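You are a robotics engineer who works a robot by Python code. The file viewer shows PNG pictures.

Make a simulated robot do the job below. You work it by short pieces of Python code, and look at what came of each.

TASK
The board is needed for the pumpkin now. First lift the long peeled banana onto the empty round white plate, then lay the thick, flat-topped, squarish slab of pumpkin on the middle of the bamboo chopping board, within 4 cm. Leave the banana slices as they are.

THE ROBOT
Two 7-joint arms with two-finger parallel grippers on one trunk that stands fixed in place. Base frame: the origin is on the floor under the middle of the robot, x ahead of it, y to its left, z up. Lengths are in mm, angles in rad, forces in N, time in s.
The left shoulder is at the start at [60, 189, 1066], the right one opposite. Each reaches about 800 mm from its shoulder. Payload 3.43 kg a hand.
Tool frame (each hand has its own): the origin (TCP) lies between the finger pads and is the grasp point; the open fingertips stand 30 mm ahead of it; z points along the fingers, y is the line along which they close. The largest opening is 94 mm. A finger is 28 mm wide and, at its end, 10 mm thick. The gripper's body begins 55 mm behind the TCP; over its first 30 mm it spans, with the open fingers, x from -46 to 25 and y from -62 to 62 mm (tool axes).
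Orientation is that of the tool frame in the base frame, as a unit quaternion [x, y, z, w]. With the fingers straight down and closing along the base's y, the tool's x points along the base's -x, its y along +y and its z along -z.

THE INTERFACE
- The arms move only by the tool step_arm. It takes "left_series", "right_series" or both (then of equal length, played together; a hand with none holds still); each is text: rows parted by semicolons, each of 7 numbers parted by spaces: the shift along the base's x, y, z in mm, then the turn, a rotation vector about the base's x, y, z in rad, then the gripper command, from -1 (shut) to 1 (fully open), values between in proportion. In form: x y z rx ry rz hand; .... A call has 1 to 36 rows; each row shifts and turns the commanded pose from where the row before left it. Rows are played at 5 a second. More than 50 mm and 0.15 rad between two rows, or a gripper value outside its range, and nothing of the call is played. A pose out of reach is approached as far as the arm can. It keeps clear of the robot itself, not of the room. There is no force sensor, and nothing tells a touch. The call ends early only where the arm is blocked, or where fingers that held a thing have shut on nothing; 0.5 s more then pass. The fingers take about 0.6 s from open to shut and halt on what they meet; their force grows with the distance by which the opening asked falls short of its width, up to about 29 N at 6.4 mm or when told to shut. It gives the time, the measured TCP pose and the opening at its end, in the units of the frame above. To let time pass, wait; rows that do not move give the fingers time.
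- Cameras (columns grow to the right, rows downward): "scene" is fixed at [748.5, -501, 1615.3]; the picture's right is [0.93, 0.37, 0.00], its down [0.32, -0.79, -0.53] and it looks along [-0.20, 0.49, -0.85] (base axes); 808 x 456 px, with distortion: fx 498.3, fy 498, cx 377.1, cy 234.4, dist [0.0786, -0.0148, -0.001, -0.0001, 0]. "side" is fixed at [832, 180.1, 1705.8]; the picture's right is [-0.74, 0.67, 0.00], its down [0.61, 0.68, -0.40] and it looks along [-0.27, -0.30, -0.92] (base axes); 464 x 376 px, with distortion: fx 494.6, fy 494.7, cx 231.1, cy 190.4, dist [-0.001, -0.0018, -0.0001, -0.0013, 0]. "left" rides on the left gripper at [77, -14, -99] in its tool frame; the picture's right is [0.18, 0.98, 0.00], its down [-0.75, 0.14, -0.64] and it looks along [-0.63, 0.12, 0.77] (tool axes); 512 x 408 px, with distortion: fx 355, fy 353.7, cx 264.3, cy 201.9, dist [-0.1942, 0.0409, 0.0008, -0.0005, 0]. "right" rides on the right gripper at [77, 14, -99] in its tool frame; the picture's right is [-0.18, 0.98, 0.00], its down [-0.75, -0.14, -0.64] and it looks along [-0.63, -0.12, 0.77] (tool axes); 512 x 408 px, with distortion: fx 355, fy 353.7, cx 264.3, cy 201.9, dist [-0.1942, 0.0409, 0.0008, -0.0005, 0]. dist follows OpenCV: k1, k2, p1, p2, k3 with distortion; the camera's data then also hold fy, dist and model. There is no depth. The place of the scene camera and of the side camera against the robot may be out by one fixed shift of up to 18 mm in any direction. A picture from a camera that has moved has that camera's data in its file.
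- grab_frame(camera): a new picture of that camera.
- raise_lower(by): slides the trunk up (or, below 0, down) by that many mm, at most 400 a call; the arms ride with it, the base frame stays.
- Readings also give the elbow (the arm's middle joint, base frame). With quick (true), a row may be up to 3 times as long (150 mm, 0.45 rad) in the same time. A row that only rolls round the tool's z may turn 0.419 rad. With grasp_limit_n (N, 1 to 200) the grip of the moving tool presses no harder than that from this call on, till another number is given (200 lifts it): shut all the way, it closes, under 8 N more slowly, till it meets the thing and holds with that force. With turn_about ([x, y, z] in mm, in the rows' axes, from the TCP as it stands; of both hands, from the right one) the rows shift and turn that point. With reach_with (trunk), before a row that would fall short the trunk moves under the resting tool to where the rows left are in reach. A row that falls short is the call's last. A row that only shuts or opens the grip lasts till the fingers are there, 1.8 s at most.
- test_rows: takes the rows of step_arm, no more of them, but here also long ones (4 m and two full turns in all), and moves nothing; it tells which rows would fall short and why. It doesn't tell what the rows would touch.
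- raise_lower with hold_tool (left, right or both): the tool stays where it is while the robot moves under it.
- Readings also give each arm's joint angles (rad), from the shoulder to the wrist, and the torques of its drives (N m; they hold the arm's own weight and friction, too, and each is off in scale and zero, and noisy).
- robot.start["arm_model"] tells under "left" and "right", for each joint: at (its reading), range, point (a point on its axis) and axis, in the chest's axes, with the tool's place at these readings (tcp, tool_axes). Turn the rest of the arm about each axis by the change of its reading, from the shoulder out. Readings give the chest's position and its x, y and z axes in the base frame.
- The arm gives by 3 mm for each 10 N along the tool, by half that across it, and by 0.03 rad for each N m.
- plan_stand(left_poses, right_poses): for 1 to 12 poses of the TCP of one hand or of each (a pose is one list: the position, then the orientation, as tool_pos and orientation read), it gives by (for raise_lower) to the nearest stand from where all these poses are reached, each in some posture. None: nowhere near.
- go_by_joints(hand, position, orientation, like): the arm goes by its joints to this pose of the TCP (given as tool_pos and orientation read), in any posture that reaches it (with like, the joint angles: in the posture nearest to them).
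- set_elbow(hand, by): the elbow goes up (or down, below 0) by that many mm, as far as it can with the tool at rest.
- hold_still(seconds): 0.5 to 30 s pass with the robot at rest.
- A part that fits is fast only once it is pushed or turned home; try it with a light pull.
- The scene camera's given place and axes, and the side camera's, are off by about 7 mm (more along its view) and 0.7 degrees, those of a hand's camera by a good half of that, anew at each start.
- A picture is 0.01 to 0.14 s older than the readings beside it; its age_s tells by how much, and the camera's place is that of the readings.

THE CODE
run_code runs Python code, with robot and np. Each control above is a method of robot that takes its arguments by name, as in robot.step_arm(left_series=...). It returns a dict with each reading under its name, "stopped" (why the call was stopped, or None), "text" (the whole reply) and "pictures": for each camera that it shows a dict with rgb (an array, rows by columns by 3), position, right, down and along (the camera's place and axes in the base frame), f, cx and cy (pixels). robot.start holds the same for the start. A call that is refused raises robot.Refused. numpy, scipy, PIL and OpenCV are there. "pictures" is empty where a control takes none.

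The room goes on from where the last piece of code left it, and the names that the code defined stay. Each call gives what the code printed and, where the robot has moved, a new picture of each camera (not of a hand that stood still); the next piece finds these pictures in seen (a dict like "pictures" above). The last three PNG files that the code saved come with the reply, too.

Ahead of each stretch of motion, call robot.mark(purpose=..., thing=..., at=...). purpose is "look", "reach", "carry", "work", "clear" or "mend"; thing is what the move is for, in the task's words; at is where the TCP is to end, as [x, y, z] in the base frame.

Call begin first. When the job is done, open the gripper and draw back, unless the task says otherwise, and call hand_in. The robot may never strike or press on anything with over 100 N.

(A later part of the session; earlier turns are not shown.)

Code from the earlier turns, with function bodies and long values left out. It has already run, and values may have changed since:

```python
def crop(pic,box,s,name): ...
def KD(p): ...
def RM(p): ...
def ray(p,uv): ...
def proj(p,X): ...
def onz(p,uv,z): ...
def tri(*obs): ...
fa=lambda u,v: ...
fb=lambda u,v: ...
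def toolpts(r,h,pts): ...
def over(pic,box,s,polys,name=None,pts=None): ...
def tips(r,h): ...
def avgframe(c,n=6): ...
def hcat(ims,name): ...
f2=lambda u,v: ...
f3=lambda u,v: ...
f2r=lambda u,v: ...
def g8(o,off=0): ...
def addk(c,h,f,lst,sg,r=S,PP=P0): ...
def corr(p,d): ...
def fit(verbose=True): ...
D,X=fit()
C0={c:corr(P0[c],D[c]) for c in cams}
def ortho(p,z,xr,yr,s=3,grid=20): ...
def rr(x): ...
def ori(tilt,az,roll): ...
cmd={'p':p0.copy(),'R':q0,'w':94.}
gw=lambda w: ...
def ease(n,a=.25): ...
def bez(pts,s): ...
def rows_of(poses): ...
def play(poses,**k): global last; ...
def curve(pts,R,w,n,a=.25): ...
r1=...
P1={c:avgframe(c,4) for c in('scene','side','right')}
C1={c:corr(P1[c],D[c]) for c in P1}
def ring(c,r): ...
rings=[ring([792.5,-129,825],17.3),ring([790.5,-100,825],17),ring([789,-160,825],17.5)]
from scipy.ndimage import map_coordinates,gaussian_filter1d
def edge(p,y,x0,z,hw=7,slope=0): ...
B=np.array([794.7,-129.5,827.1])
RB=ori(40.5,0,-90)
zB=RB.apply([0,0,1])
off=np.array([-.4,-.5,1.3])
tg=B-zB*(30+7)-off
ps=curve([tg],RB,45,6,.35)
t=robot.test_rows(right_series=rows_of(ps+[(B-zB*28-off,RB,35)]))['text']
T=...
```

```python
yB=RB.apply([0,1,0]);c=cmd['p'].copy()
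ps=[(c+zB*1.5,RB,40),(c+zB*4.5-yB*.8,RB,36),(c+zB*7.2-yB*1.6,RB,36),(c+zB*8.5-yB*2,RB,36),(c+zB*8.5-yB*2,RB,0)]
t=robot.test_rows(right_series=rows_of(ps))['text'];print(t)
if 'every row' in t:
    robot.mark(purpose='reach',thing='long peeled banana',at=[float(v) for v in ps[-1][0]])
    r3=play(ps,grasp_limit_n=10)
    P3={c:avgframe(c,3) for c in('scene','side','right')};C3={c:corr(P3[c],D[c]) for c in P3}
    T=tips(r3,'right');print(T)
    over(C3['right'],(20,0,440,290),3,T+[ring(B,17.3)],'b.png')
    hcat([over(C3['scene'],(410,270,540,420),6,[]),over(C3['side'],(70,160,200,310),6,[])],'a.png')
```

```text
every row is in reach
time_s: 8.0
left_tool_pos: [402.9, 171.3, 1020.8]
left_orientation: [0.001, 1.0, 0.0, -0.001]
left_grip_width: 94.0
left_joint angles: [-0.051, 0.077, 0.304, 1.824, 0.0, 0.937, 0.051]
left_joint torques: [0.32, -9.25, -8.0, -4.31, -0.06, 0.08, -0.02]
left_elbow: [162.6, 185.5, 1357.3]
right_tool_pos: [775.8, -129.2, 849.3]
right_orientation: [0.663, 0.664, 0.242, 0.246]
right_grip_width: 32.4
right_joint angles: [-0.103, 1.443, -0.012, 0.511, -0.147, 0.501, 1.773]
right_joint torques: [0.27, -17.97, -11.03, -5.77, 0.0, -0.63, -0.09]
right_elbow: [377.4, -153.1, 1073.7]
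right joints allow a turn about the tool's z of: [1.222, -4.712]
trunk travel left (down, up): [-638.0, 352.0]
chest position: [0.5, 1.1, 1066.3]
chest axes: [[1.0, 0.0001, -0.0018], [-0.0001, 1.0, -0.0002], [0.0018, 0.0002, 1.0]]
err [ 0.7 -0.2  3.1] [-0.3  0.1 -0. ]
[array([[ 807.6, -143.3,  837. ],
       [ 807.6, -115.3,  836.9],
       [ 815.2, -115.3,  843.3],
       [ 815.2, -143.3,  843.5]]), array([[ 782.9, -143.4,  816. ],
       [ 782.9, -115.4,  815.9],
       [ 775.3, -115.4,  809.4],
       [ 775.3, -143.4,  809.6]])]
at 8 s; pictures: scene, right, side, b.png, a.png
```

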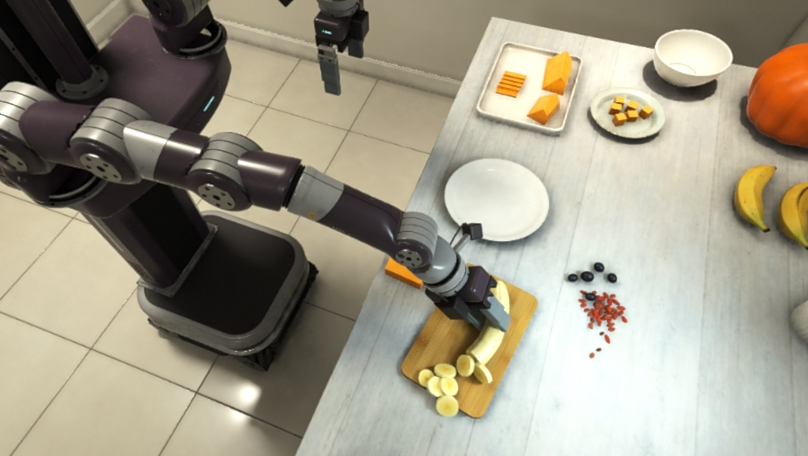

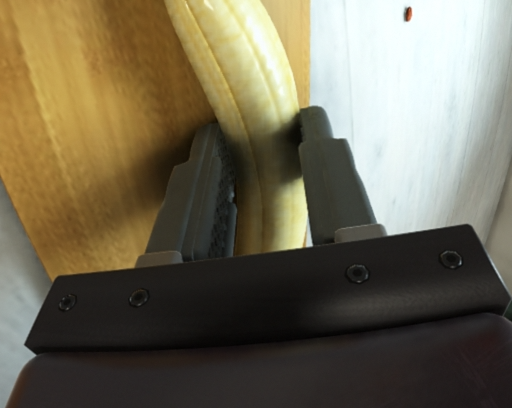

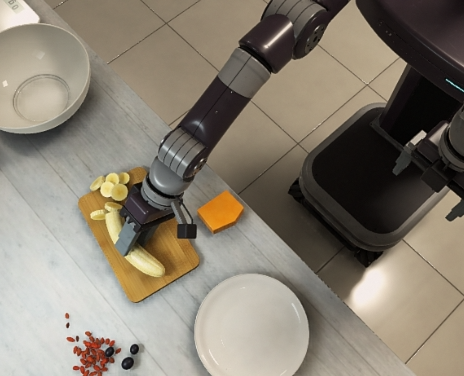

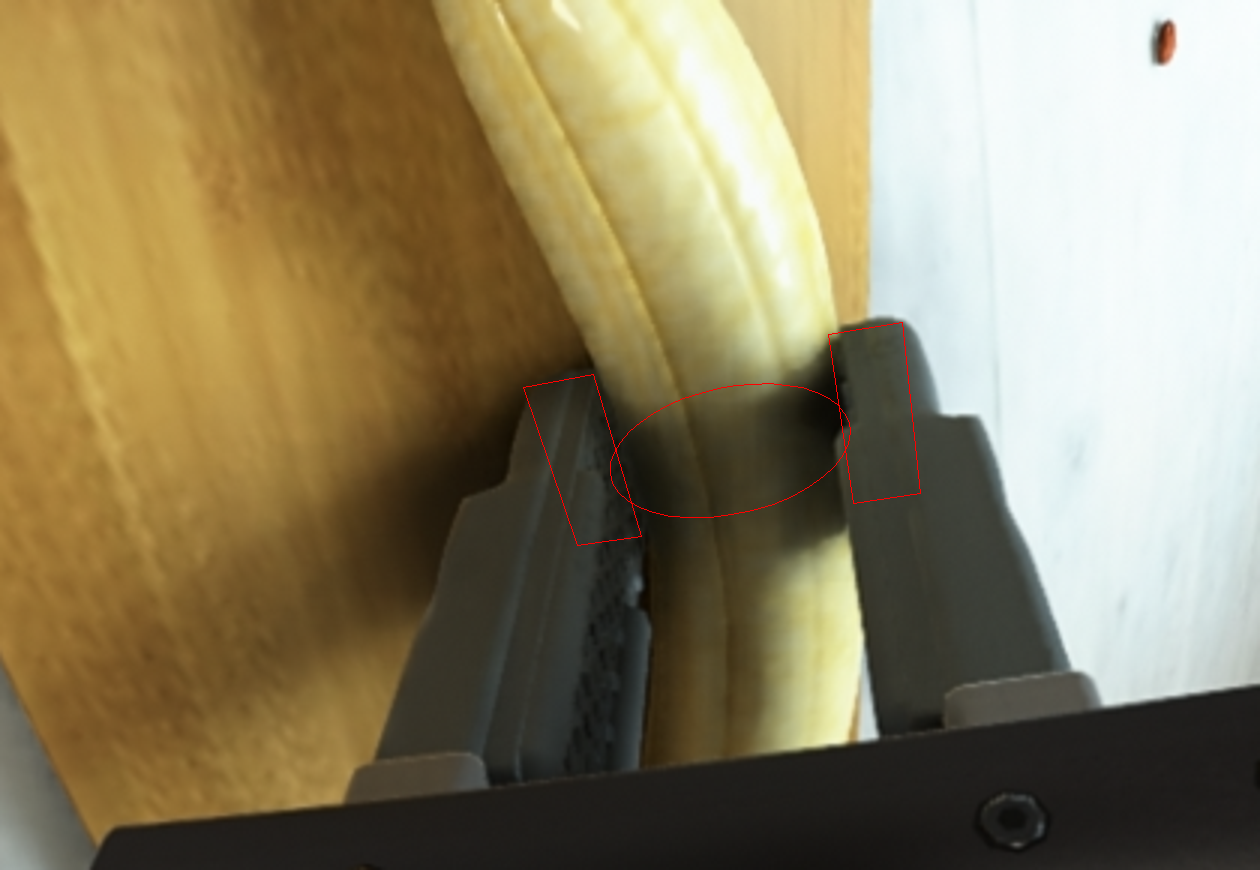

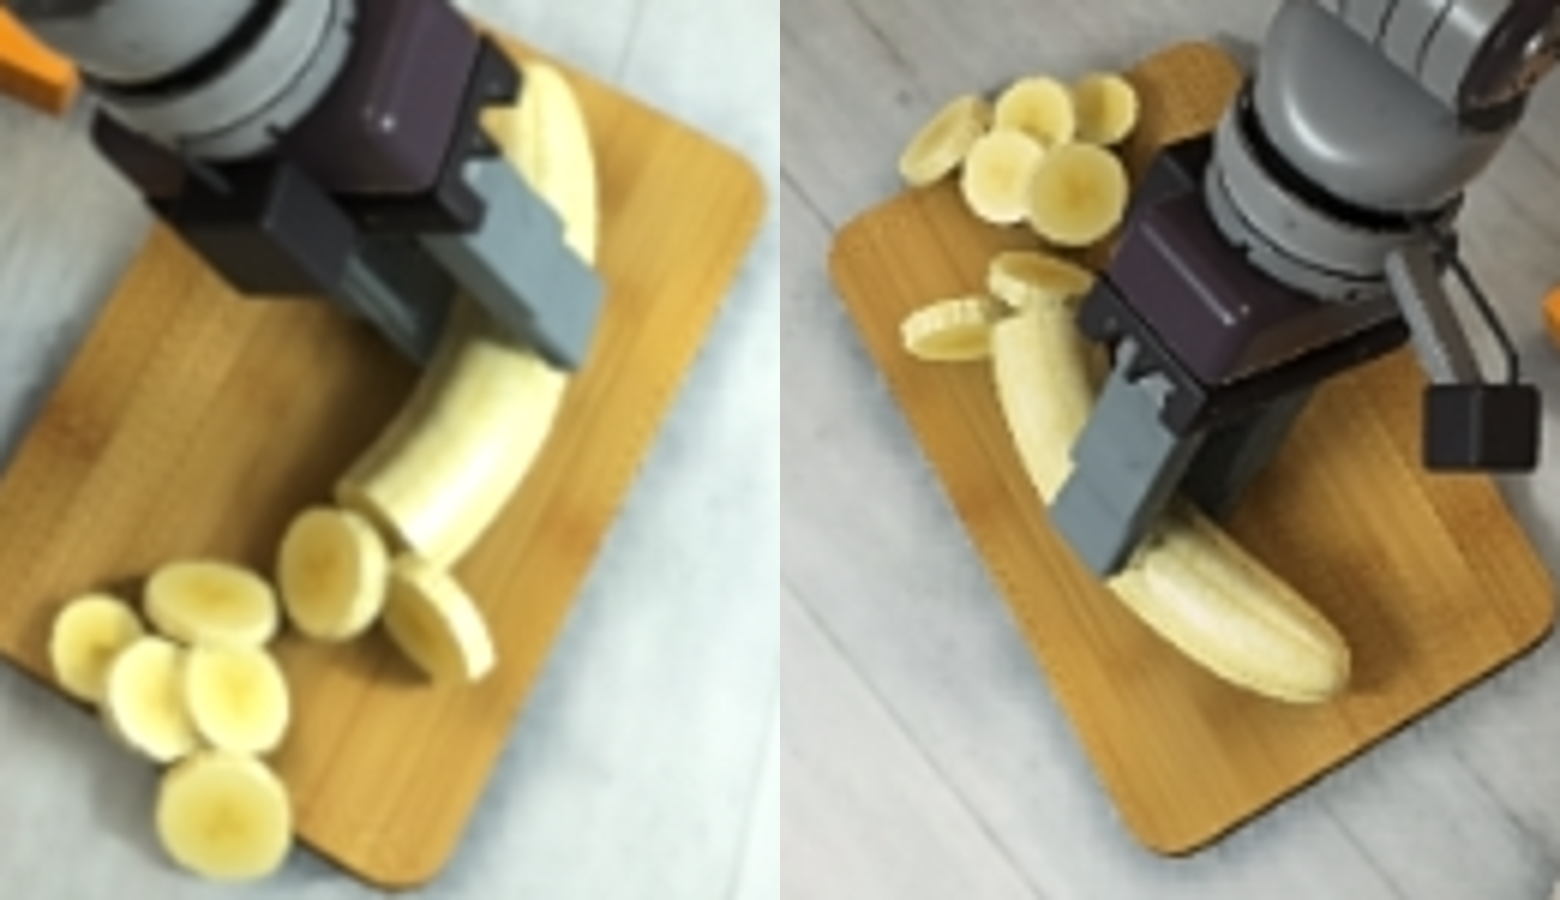

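```python
c=cmd['p'].copy();gB=c.copy()
ps=curve([c+[0,10,12],c+[-5,28,42]],RB,0,6,.45)
robot.mark(purpose='carry',thing='long peeled banana',at=[float(v) for v in ps[-1][0]])
r4=play(ps)
P4={c:avgframe(c,3) for c in('scene','side','right')};C4={c:corr(P4[c],D[c]) for c in P4}
hcat([over(C3['right'],(60,0,440,290),2,[]),over(C4['right'],(60,0,440,290),2,[])],'b.png')
hcat([over(C4['scene'],(410,240,540,420),5,[]),over(C4['side'],(70,160,200,320),5,[])],'a.png')
```

```text
time_s: 9.9
left_tool_pos: [403.3, 171.2, 1020.7]
left_orientation: [0.001, 1.0, 0.0, -0.001]
left_grip_width: 94.0
left_joint angles: [-0.051, 0.075, 0.304, 1.826, 0.0, 0.937, 0.051]
left_joint torques: [0.4, -8.91, -8.09, -4.55, -0.01, 0.06, -0.02]
left_elbow: [162.6, 185.5, 1357.3]
right_tool_pos: [768.6, -101.3, 890.3]
right_orientation: [0.663, 0.665, 0.241, 0.245]
right_grip_width: 31.7
right_joint angles: [-0.154, 1.307, 0.024, 0.595, -0.208, 0.525, 1.862]
right_joint torques: [0.35, -19.71, -13.05, -7.06, -0.04, -0.86, -0.11]
right_elbow: [370.7, -141.4, 1109.8]
right joints allow a turn about the tool's z of: [1.047, -4.887]
trunk travel left (down, up): [-638.0, 352.0]
chest position: [1.1, 1.0, 1066.3]
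chest axes: [[1.0, 0.0, -0.0024], [0.0, 1.0, -0.0002], [0.0024, 0.0002, 1.0]]
err [-1.5 -0.3  2.1] [-0.4  0.3  0. ]
at 10 s; pictures: scene, right, side, b.png, a.png
```

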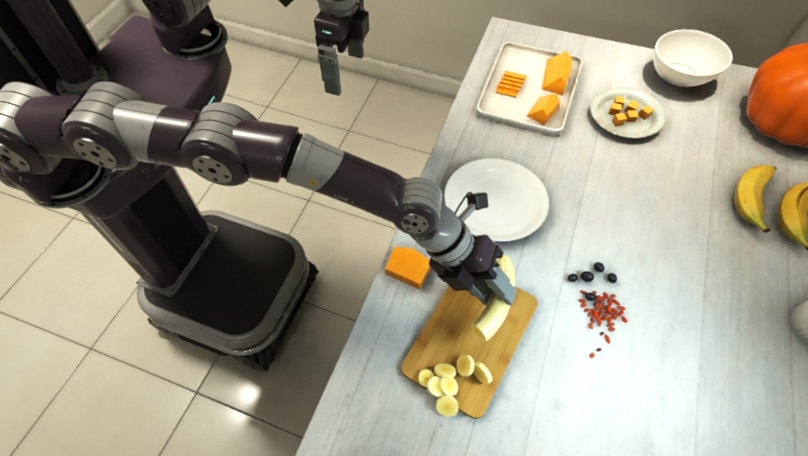

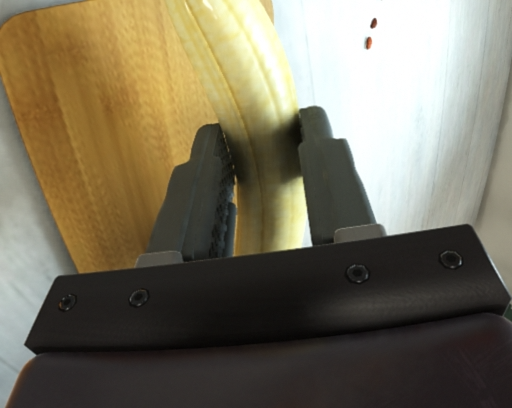

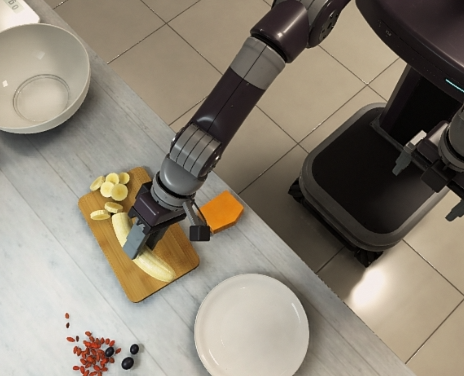

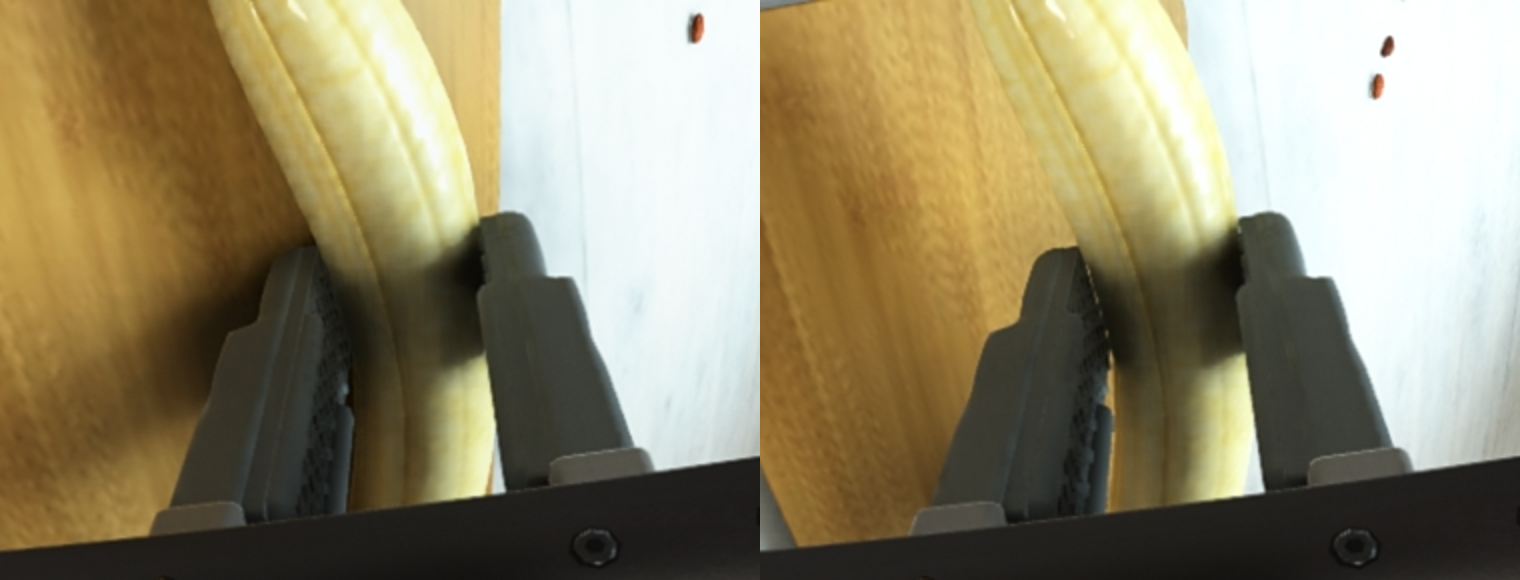

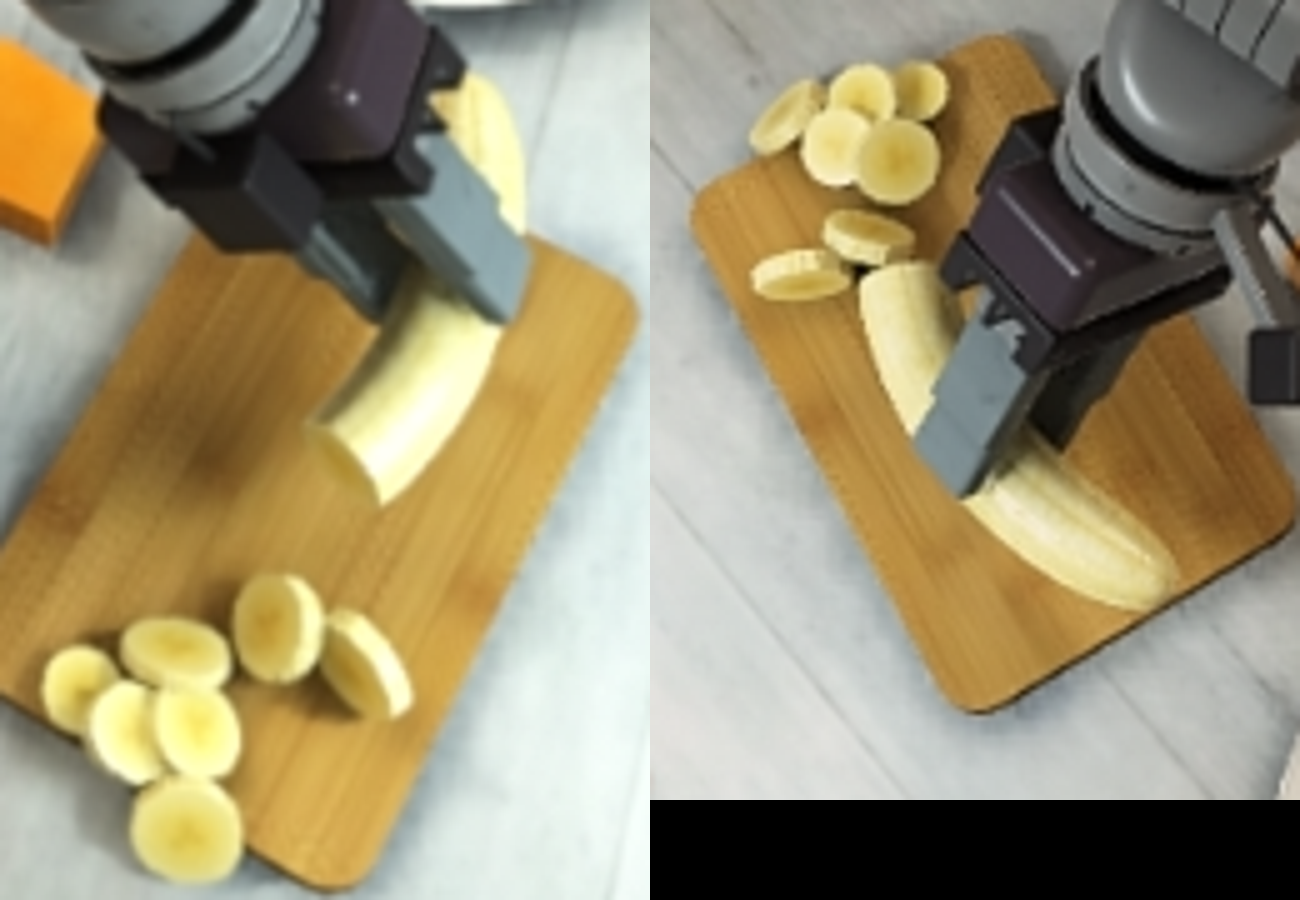

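```python
RP=ori(42,24,-90);zP=RP.apply([0,0,1])
tipP=np.array([733.5,129,826.5+11]);tg=tipP-zP*30-[-1,0,2.2]
c=cmd['p'].copy()
ps=curve([c+[-8,90,8],tg+[12,-45,40],tg],RP,0,13,.35)
t=robot.test_rows(right_series=rows_of(ps+[(tg-[0,0,14],RP,0)]))['text'];print(t,tg)
if 'every row' in t:
    robot.mark(purpose='carry',thing='long peeled banana',at=[float(v) for v in tg])
    r5=play(ps)
    P5={c:avgframe(c,3) for c in('scene','side','right')};C5={c:corr(P5[c],D[c]) for c in P5}
    hcat([over(C4['right'],(60,0,440,290),2,[]),over(C5['right'],(60,0,440,290),2,[])],'b.png')
    hcat([over(C5['scene'],(430,130,570,260),6,[]),over(C5['side'],(180,250,320,376),6,[])],'a.png')
```

```text
every row is in reach [716.2 120.8 857.6]
time_s: 13.7
left_tool_pos: [403.7, 173.4, 1019.7]
left_orientation: [0.001, 1.0, 0.0, -0.001]
left_grip_width: 94.0
left_joint angles: [-0.051, 0.077, 0.304, 1.824, 0.0, 0.937, 0.051]
left_joint torques: [0.37, -8.83, -8.02, -4.77, -0.01, 0.06, -0.02]
left_elbow: [162.6, 185.5, 1357.3]
right_tool_pos: [714.2, 118.5, 858.4]
right_orientation: [0.51, 0.783, 0.297, 0.198]
right_grip_width: 31.7
right_joint angles: [-0.449, 1.442, -0.01, 0.496, -0.061, 0.485, 1.644]
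right_joint torques: [0.3, -20.79, -12.61, -6.8, -0.01, -1.03, -0.04]
right_elbow: [348.5, -49.8, 1075.0]
right joints allow a turn about the tool's z of: [1.222, -4.538]
trunk travel left (down, up): [-638.0, 352.0]
chest position: [2.9, 0.8, 1065.7]
chest axes: [[1.0, 0.0, -0.0022], [0.0, 1.0, -0.0008], [0.0022, 0.0008, 1.0]]
err [-2.  -2.3  0.8] [-0.4  0.  -0.3]
at 14 s; pictures: scene, right, side, b.png, a.png
```

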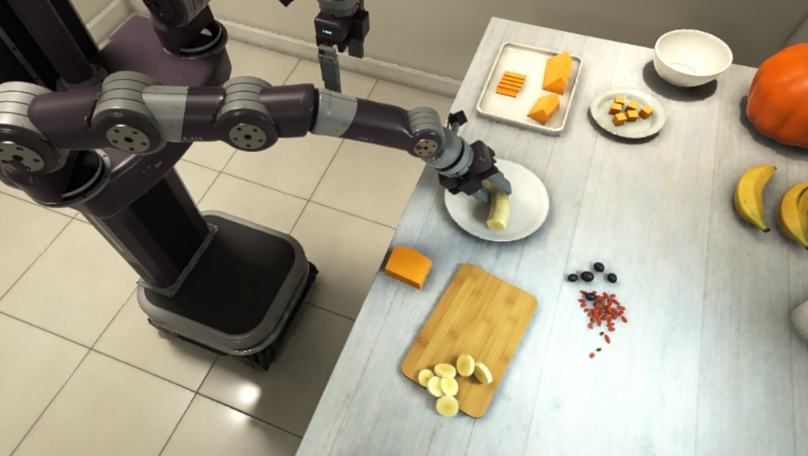

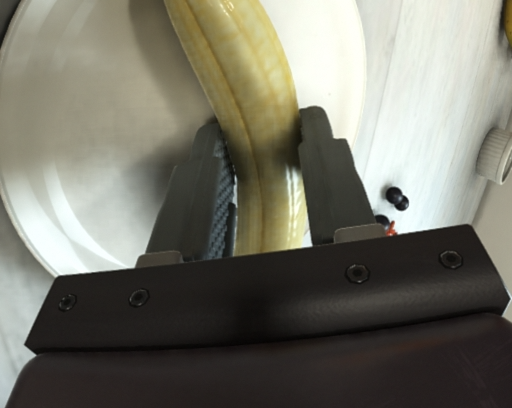

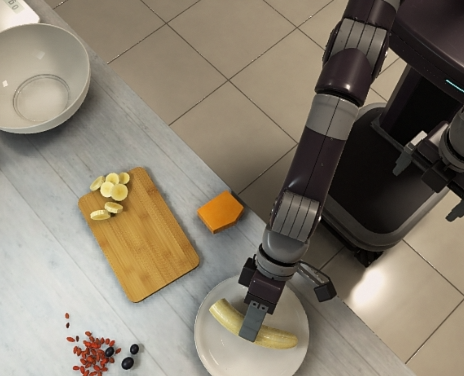

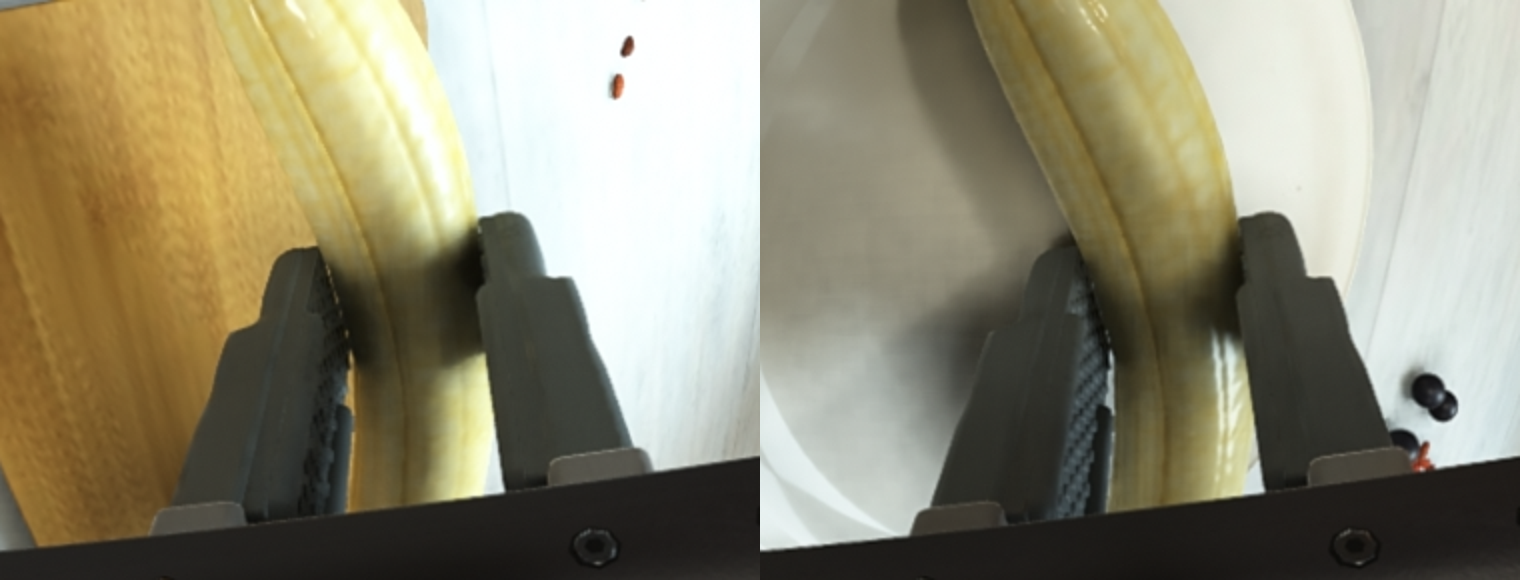

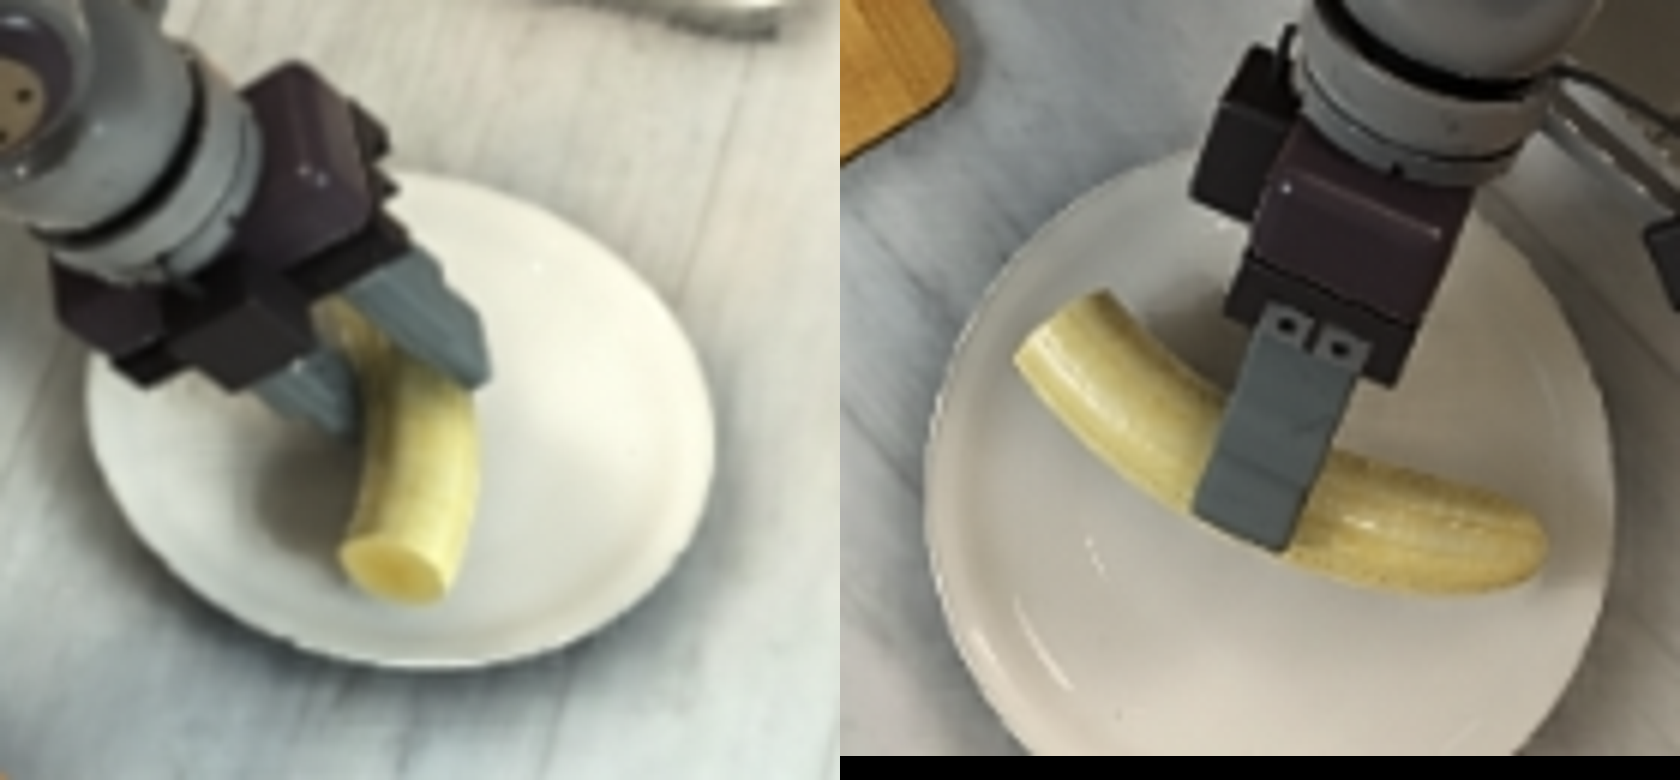

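```python
c=cmd['p'].copy()
ps=curve([c+[0,0,-10]],RP,0,3,.4)
robot.mark(purpose='carry',thing='long peeled banana',at=[float(v) for v in ps[-1][0]])
r6=play(ps)
P6={c:avgframe(c,3) for c in('scene','side','right')};C6={c:corr(P6[c],D[c]) for c in P6}
print(tips(r6,'right'))
hcat([over(C5['right'],(0,0,440,290),2,[]),over(C6['right'],(0,0,440,290),2,[])],'b.png')
hcat([over(C6['scene'],(430,130,570,260),6,[]),over(C6['side'],(180,250,320,376),6,[])],'a.png')
```

```text
time_s: 14.6
left_tool_pos: [403.5, 173.4, 1019.8]
left_orientation: [0.001, 1.0, 0.0, -0.001]
left_grip_width: 94.0
left_joint angles: [-0.051, 0.077, 0.304, 1.826, 0.0, 0.937, 0.051]
left_joint torques: [0.2, -9.23, -8.18, -4.8, -0.03, 0.08, -0.02]
left_elbow: [162.6, 185.5, 1357.3]
right_tool_pos: [715.0, 120.6, 849.0]
right_orientation: [0.508, 0.784, 0.297, 0.199]
right_grip_width: 31.7
right_joint angles: [-0.45, 1.485, -0.03, 0.463, -0.061, 0.492, 1.644]
right_joint torques: [0.07, -20.52, -12.27, -6.68, 0.0, -0.94, 0.0]
right_elbow: [347.1, -49.1, 1064.1]
right joints allow a turn about the tool's z of: [1.222, -4.538]
trunk travel left (down, up): [-638.0, 352.0]
chest position: [2.8, 0.9, 1065.7]
chest axes: [[1.0, 0.0, -0.0021], [0.0, 1.0, -0.0008], [0.0021, 0.0008, 1.0]]
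err [-1.2 -0.2  1.4] [-0.6 -0.1 -0.1]
[array([[749.8, 120.6, 837.4],
       [738.5, 146.2, 837.1],
       [745.3, 149.3, 843.8],
       [756.6, 123.7, 844.1]]), array([[728.3, 110.8, 816.2],
       [717. , 136.4, 815.9],
       [710.2, 133.3, 809.3],
       [721.5, 107.7, 809.6]])]
at 15 s; pictures: scene, right, side, b.png, a.png
```

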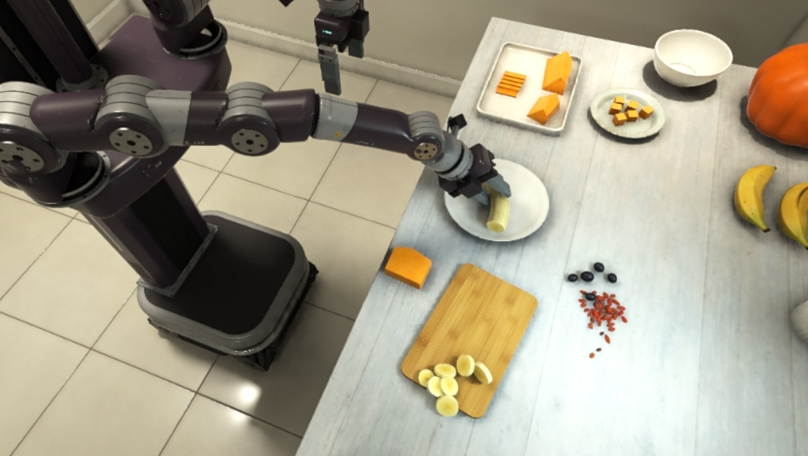

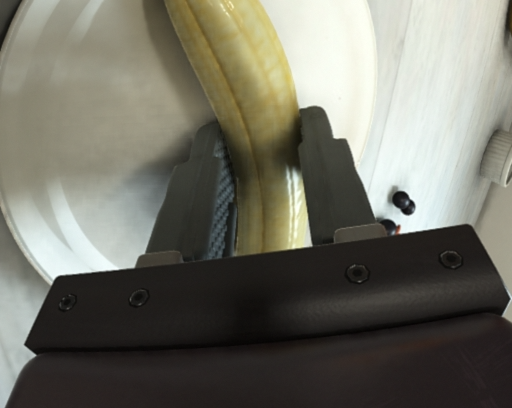

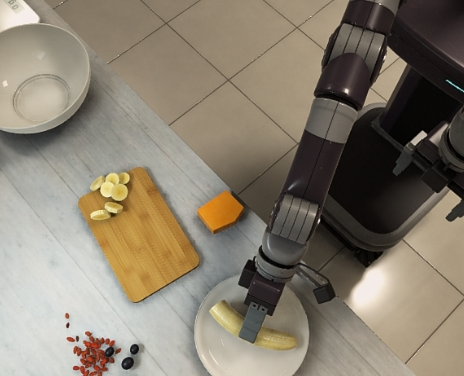

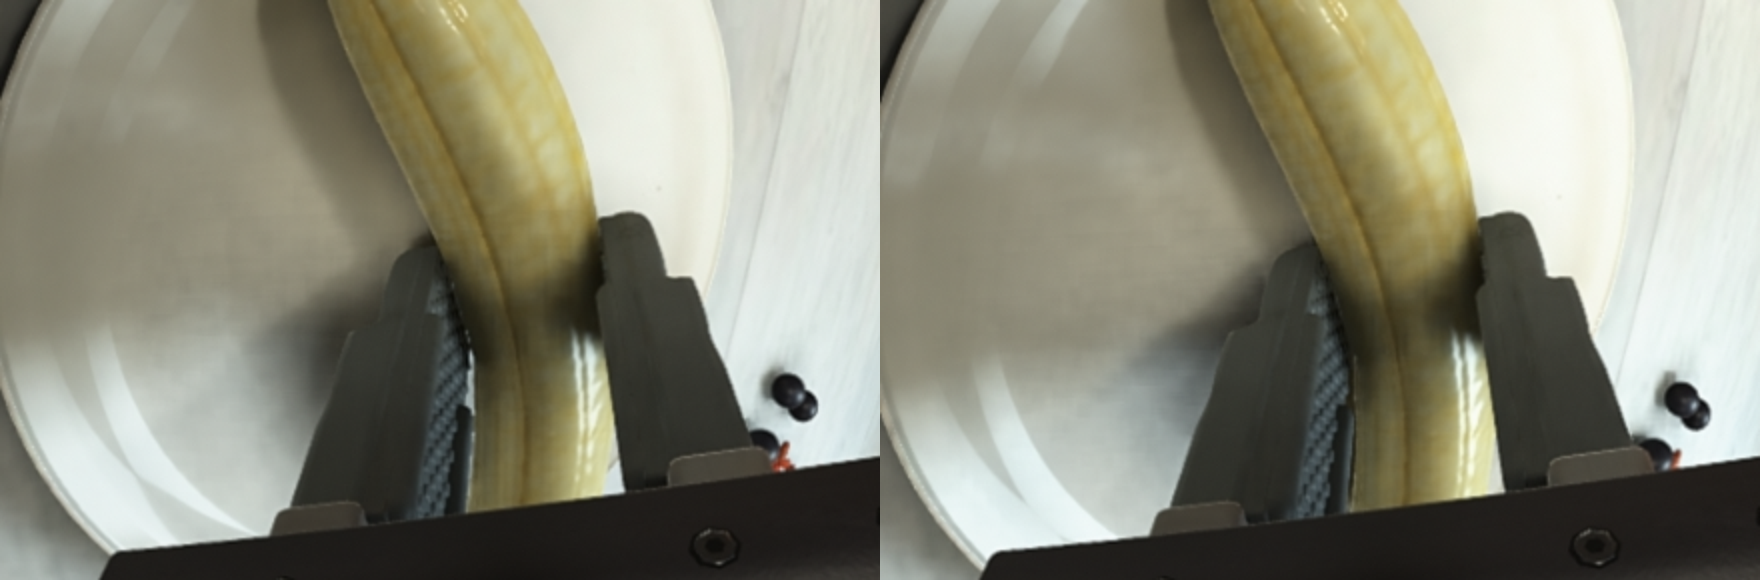

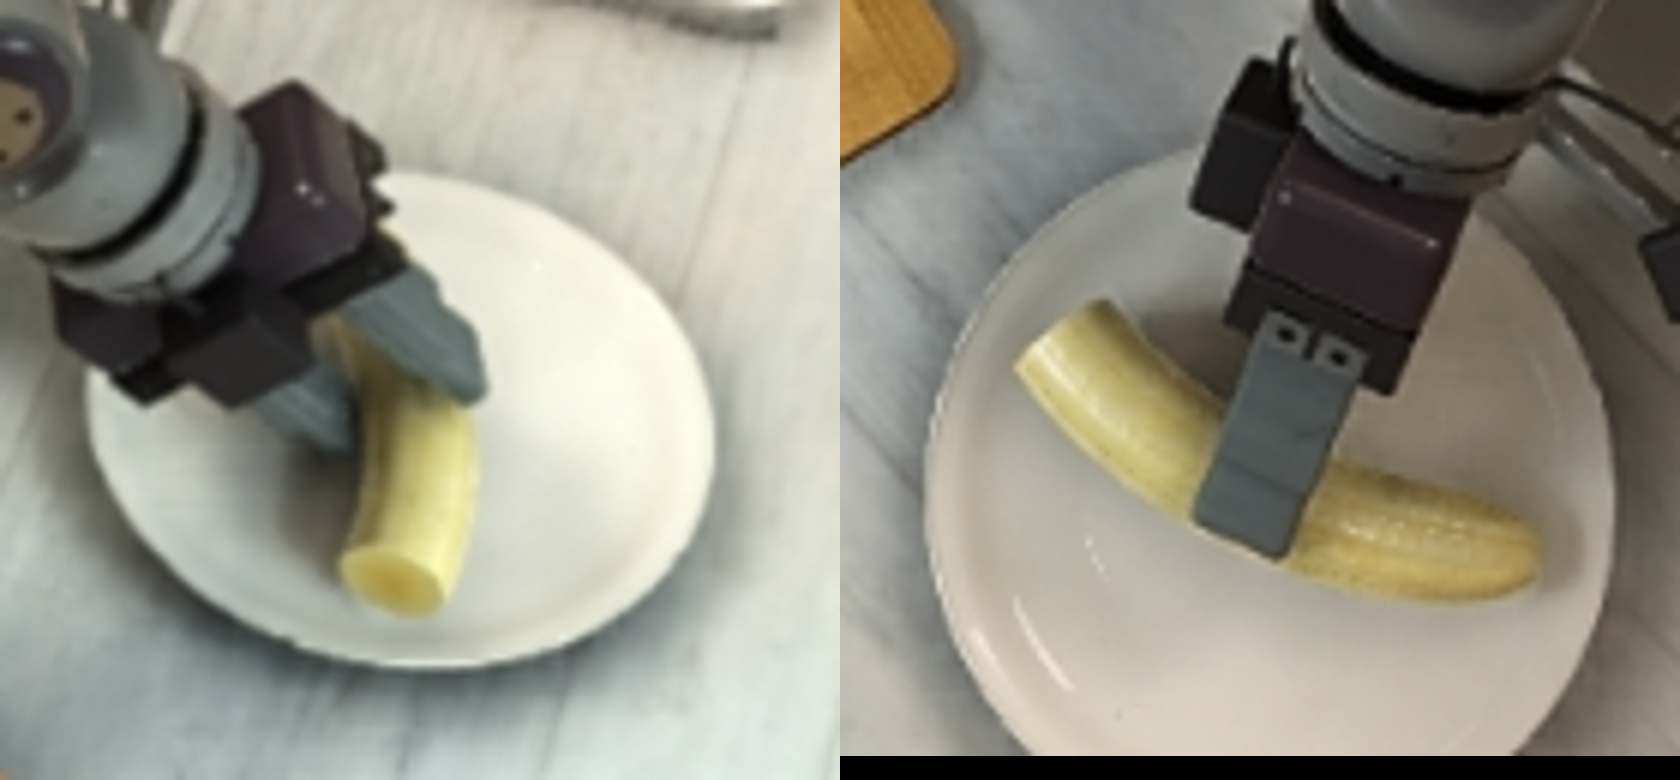

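```python
def sh(p,d=[2,0,0]):
    q=dict(p);q['position']=p['position']+np.array(d);return q
x,e=tri((C5['right'],f2(659,188)),(C6['right'],f2(1559-880,197)),(sh(C6['side']),(180+280/6-.5,250+715/6-.5)))
print(x,np.array(e),np.linalg.norm(x[:2]-[731,128]))
# cut end's centre
print(tri((sh(C6['scene']),(430+392/6-.5,130+581/6-.5)),(sh(C6['side']),(180+(1060-840)/6-.5,250+330/6-.5))))
```

```text
[805.9 146.3 808.1] [0.4 1.8 1.5] 77.11500266244155
(array([747.8,  56.3, 829. ]), [np.float64(0.44490739174071864), np.float64(0.4449073917412921)])
at 15 s; pictures: none, as the robot has not moved
```

```python
c=cmd['p']+[0,0,-3.5]
robot.mark(purpose='carry',thing='long peeled banana',at=[float(v) for v in c])
r7=play([(c,RP,0)])
up=c-zP*45+[0,-3,6]
robot.mark(purpose='clear',thing='long peeled banana',at=[float(v) for v in up])
ps=[(c,RP,40)]+[(c+(up-c)*s,RP,w) for s,w in zip(ease(5,.45),(40,44,50,56,60))]
r8=play(ps)
P8={c:avgframe(c,3) for c in('scene','side','right')};C8={c:corr(P8[c],D[c]) for c in P8}
hcat([over(C8['scene'],(430,130,570,260),6,[]),over(C8['side'],(180,250,320,376),6,[])],'a.png')
```

```text
time_s: 15.1
left_tool_pos: [403.5, 173.5, 1019.8]
left_orientation: [0.001, 1.0, 0.0, -0.001]
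left_grip_width: 94.0
left_joint angles: [-0.051, 0.077, 0.304, 1.824, 0.0, 0.937, 0.051]
left_joint torques: [0.58, -8.97, -8.21, -4.92, -0.01, 0.08, -0.01]
left_elbow: [162.6, 185.5, 1357.3]
right_tool_pos: [715.4, 120.5, 846.0]
right_orientation: [0.508, 0.784, 0.298, 0.198]
right_grip_width: 31.7
right_joint angles: [-0.449, 1.491, -0.03, 0.461, -0.061, 0.487, 1.642]
right_joint torques: [1.22, -18.76, -11.43, -6.19, 0.1, -0.73, -0.08]
right_elbow: [349.8, -52.2, 1062.4]
right joints allow a turn about the tool's z of: [1.222, -4.538]
trunk travel left (down, up): [-638.0, 352.0]
chest position: [2.7, 1.0, 1065.7]
chest axes: [[1.0, 0.0, -0.002], [0.0, 1.0, -0.0009], [0.002, 0.0009, 1.0]]
err [-0.8 -0.3  1.9] [-0.4 -0.1 -0.1]
time_s: 17.1
left_tool_pos: [403.7, 173.4, 1019.8]
left_orientation: [0.001, 1.0, 0.0, -0.001]
left_grip_width: 94.0
left_joint angles: [-0.051, 0.077, 0.302, 1.824, 0.0, 0.937, 0.051]
left_joint torques: [0.69, -9.22, -8.26, -4.48, -0.05, 0.1, -0.01]
left_elbow: [162.6, 185.5, 1357.3]
right_tool_pos: [688.6, 104.1, 885.9]
right_orientation: [0.509, 0.783, 0.298, 0.198]
right_grip_width: 60.2
right_joint angles: [-0.447, 1.093, 0.199, 0.815, -0.086, 0.298, 1.67]
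right_joint torques: [0.21, -18.14, -11.9, -6.47, 0.08, -0.73, -0.11]
right_elbow: [332.2, -59.0, 1150.6]
right joints allow a turn about the tool's z of: [1.222, -4.712]
trunk travel left (down, up): [-638.0, 352.0]
chest position: [2.6, 0.8, 1065.7]
chest axes: [[1.0, 0.0, -0.002], [0.0, 1.0, -0.0007], [0.002, 0.0007, 1.0]]
err [-0.1 -1.5  2.4] [-0.4 -0.1 -0.2]
at 17 s; pictures: scene, right, side, a.png
```

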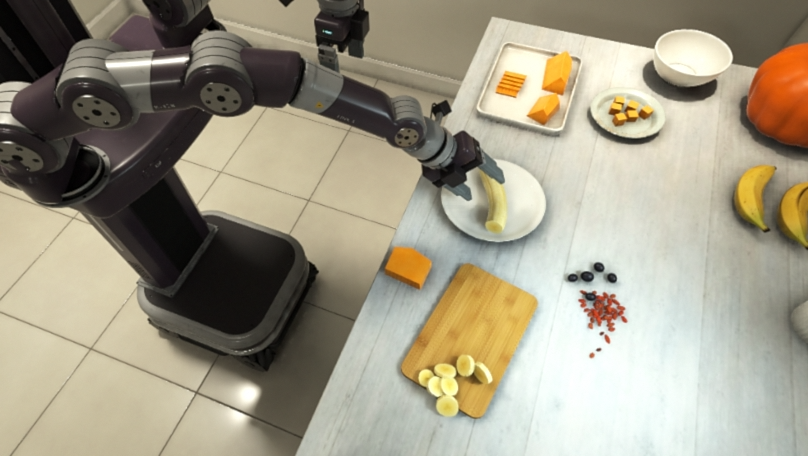

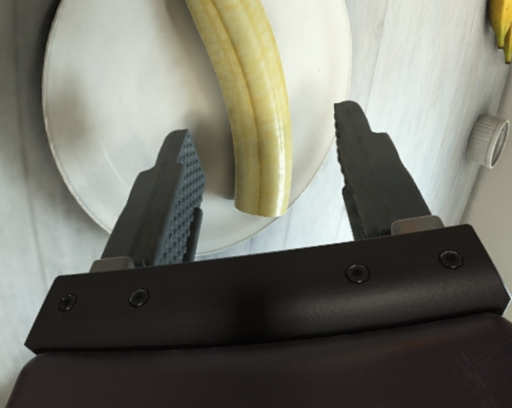

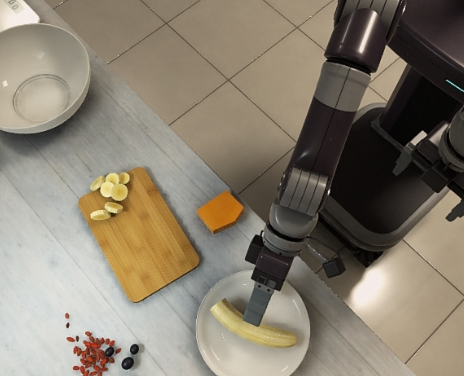

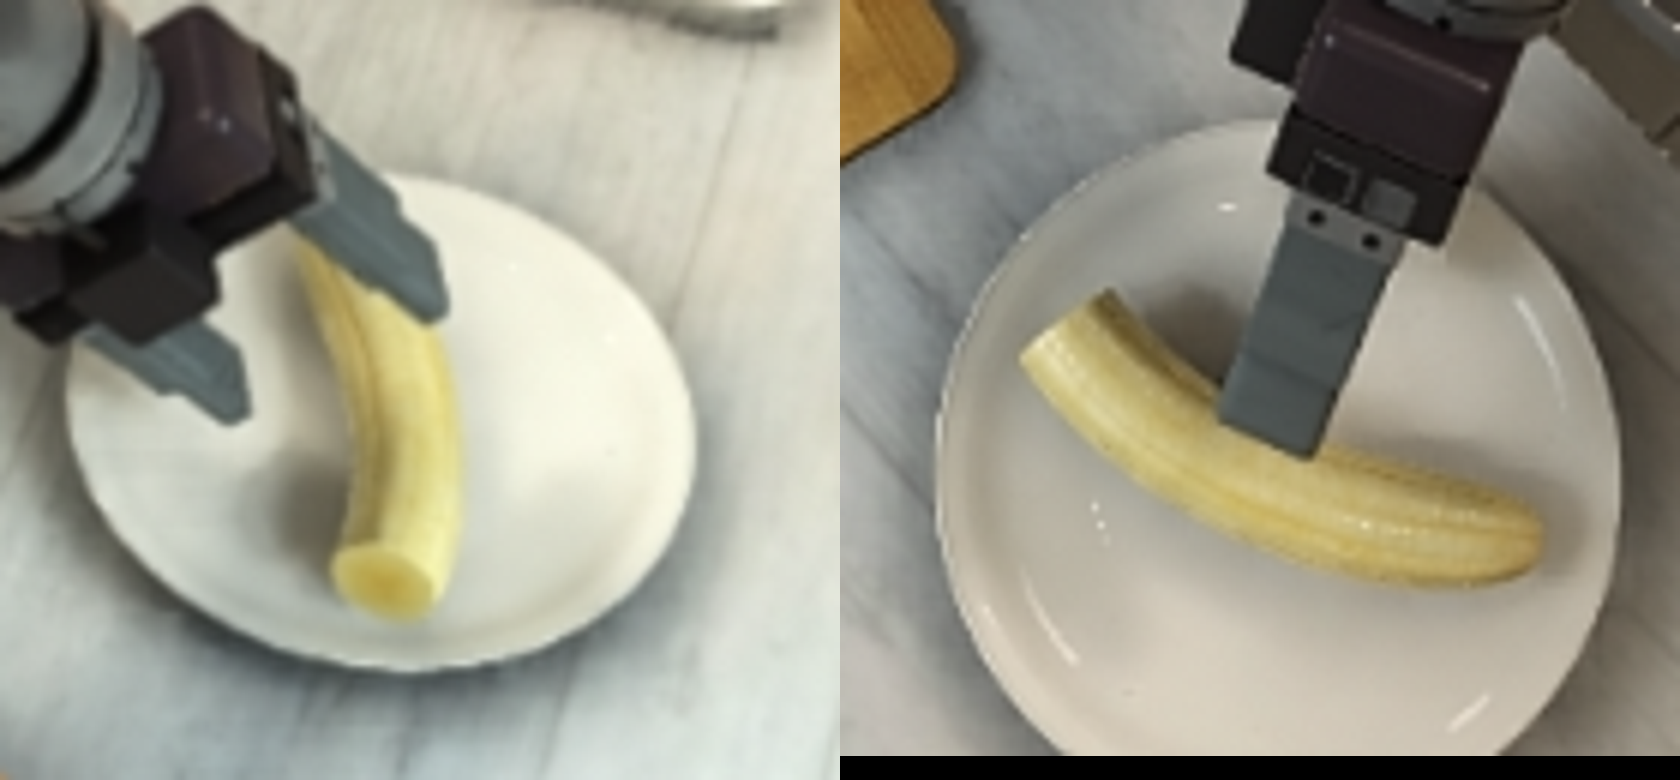

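```python
RS=ori(36,-6,0);zS=RS.apply([0,0,1])
gS=np.array([608.3,-67,834.8]);preS=gS+np.array([-18,2,42])
off=np.array([0,-.5,1.8])
c=cmd['p'].copy()
ps=curve([c+[-35,-35,32],preS+[-8,25,38],preS-off],RS,82,16,.2)
t=robot.test_rows(right_series=rows_of(ps+[(gS,RS,82),(gS+[30,-10,50],RS,60),(np.array([750,-141,880.]),RS,60),(np.array([750,-141,843.]),RS,60)]))['text'];print(t)
print(max((b[1]*a[1].inv()).magnitude() for a,b in zip(ps,ps[1:])))
if 'every row' in t:
    robot.mark(purpose='reach',thing='slab of pumpkin',at=[float(v) for v in preS])
    r9=play(ps)
    P9={c:avgframe(c,3) for c in('scene','side','right')};C9={c:corr(P9[c],D[c]) for c in P9}
    slab=np.array([[586,-95,821.7],[654,-102,821.7],[659.5,-52,821.7],[618.5,-37.6,821.7],[586,-46.5,821.7]])
    over(C9['right'],(20,0,480,290),3,tips(r9,'right')+[slab,slab-[0,0,21.7]],'b.png')
```

```text
every row is in reach
0.09394328494518873
time_s: 21.1
left_tool_pos: [403.6, 173.0, 1019.8]
left_orientation: [0.001, 1.0, 0.0, -0.001]
left_grip_width: 94.0
left_joint angles: [-0.051, 0.079, 0.302, 1.822, 0.0, 0.937, 0.051]
left_joint torques: [0.48, -8.91, -7.99, -4.59, 0.0, 0.06, -0.02]
left_elbow: [163.3, 184.0, 1361.6]
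right_tool_pos: [590.7, -64.6, 878.0]
right_orientation: [0.047, 0.95, -0.016, 0.31]
right_grip_width: 81.2
right_joint angles: [-0.321, 0.443, 0.798, 1.196, -1.138, 0.272, 1.471]
right_joint torques: [0.35, -13.84, -10.64, -4.93, -0.15, -0.07, -0.08]
right_elbow: [278.4, -115.3, 1226.1]
right joints allow a turn about the tool's z of: [2.269, -5.061]
trunk travel left (down, up): [-638.0, 352.0]
chest position: [1.4, -0.0, 1065.1]
chest axes: [[1.0, 0.0, -0.0016], [0.0, 1.0, -0.0004], [0.0016, 0.0004, 1.0]]
err [ 0.4 -0.1  3. ] [-0.1 -0.1  0.3]
at 21 s; pictures: scene, right, side, b.png
```

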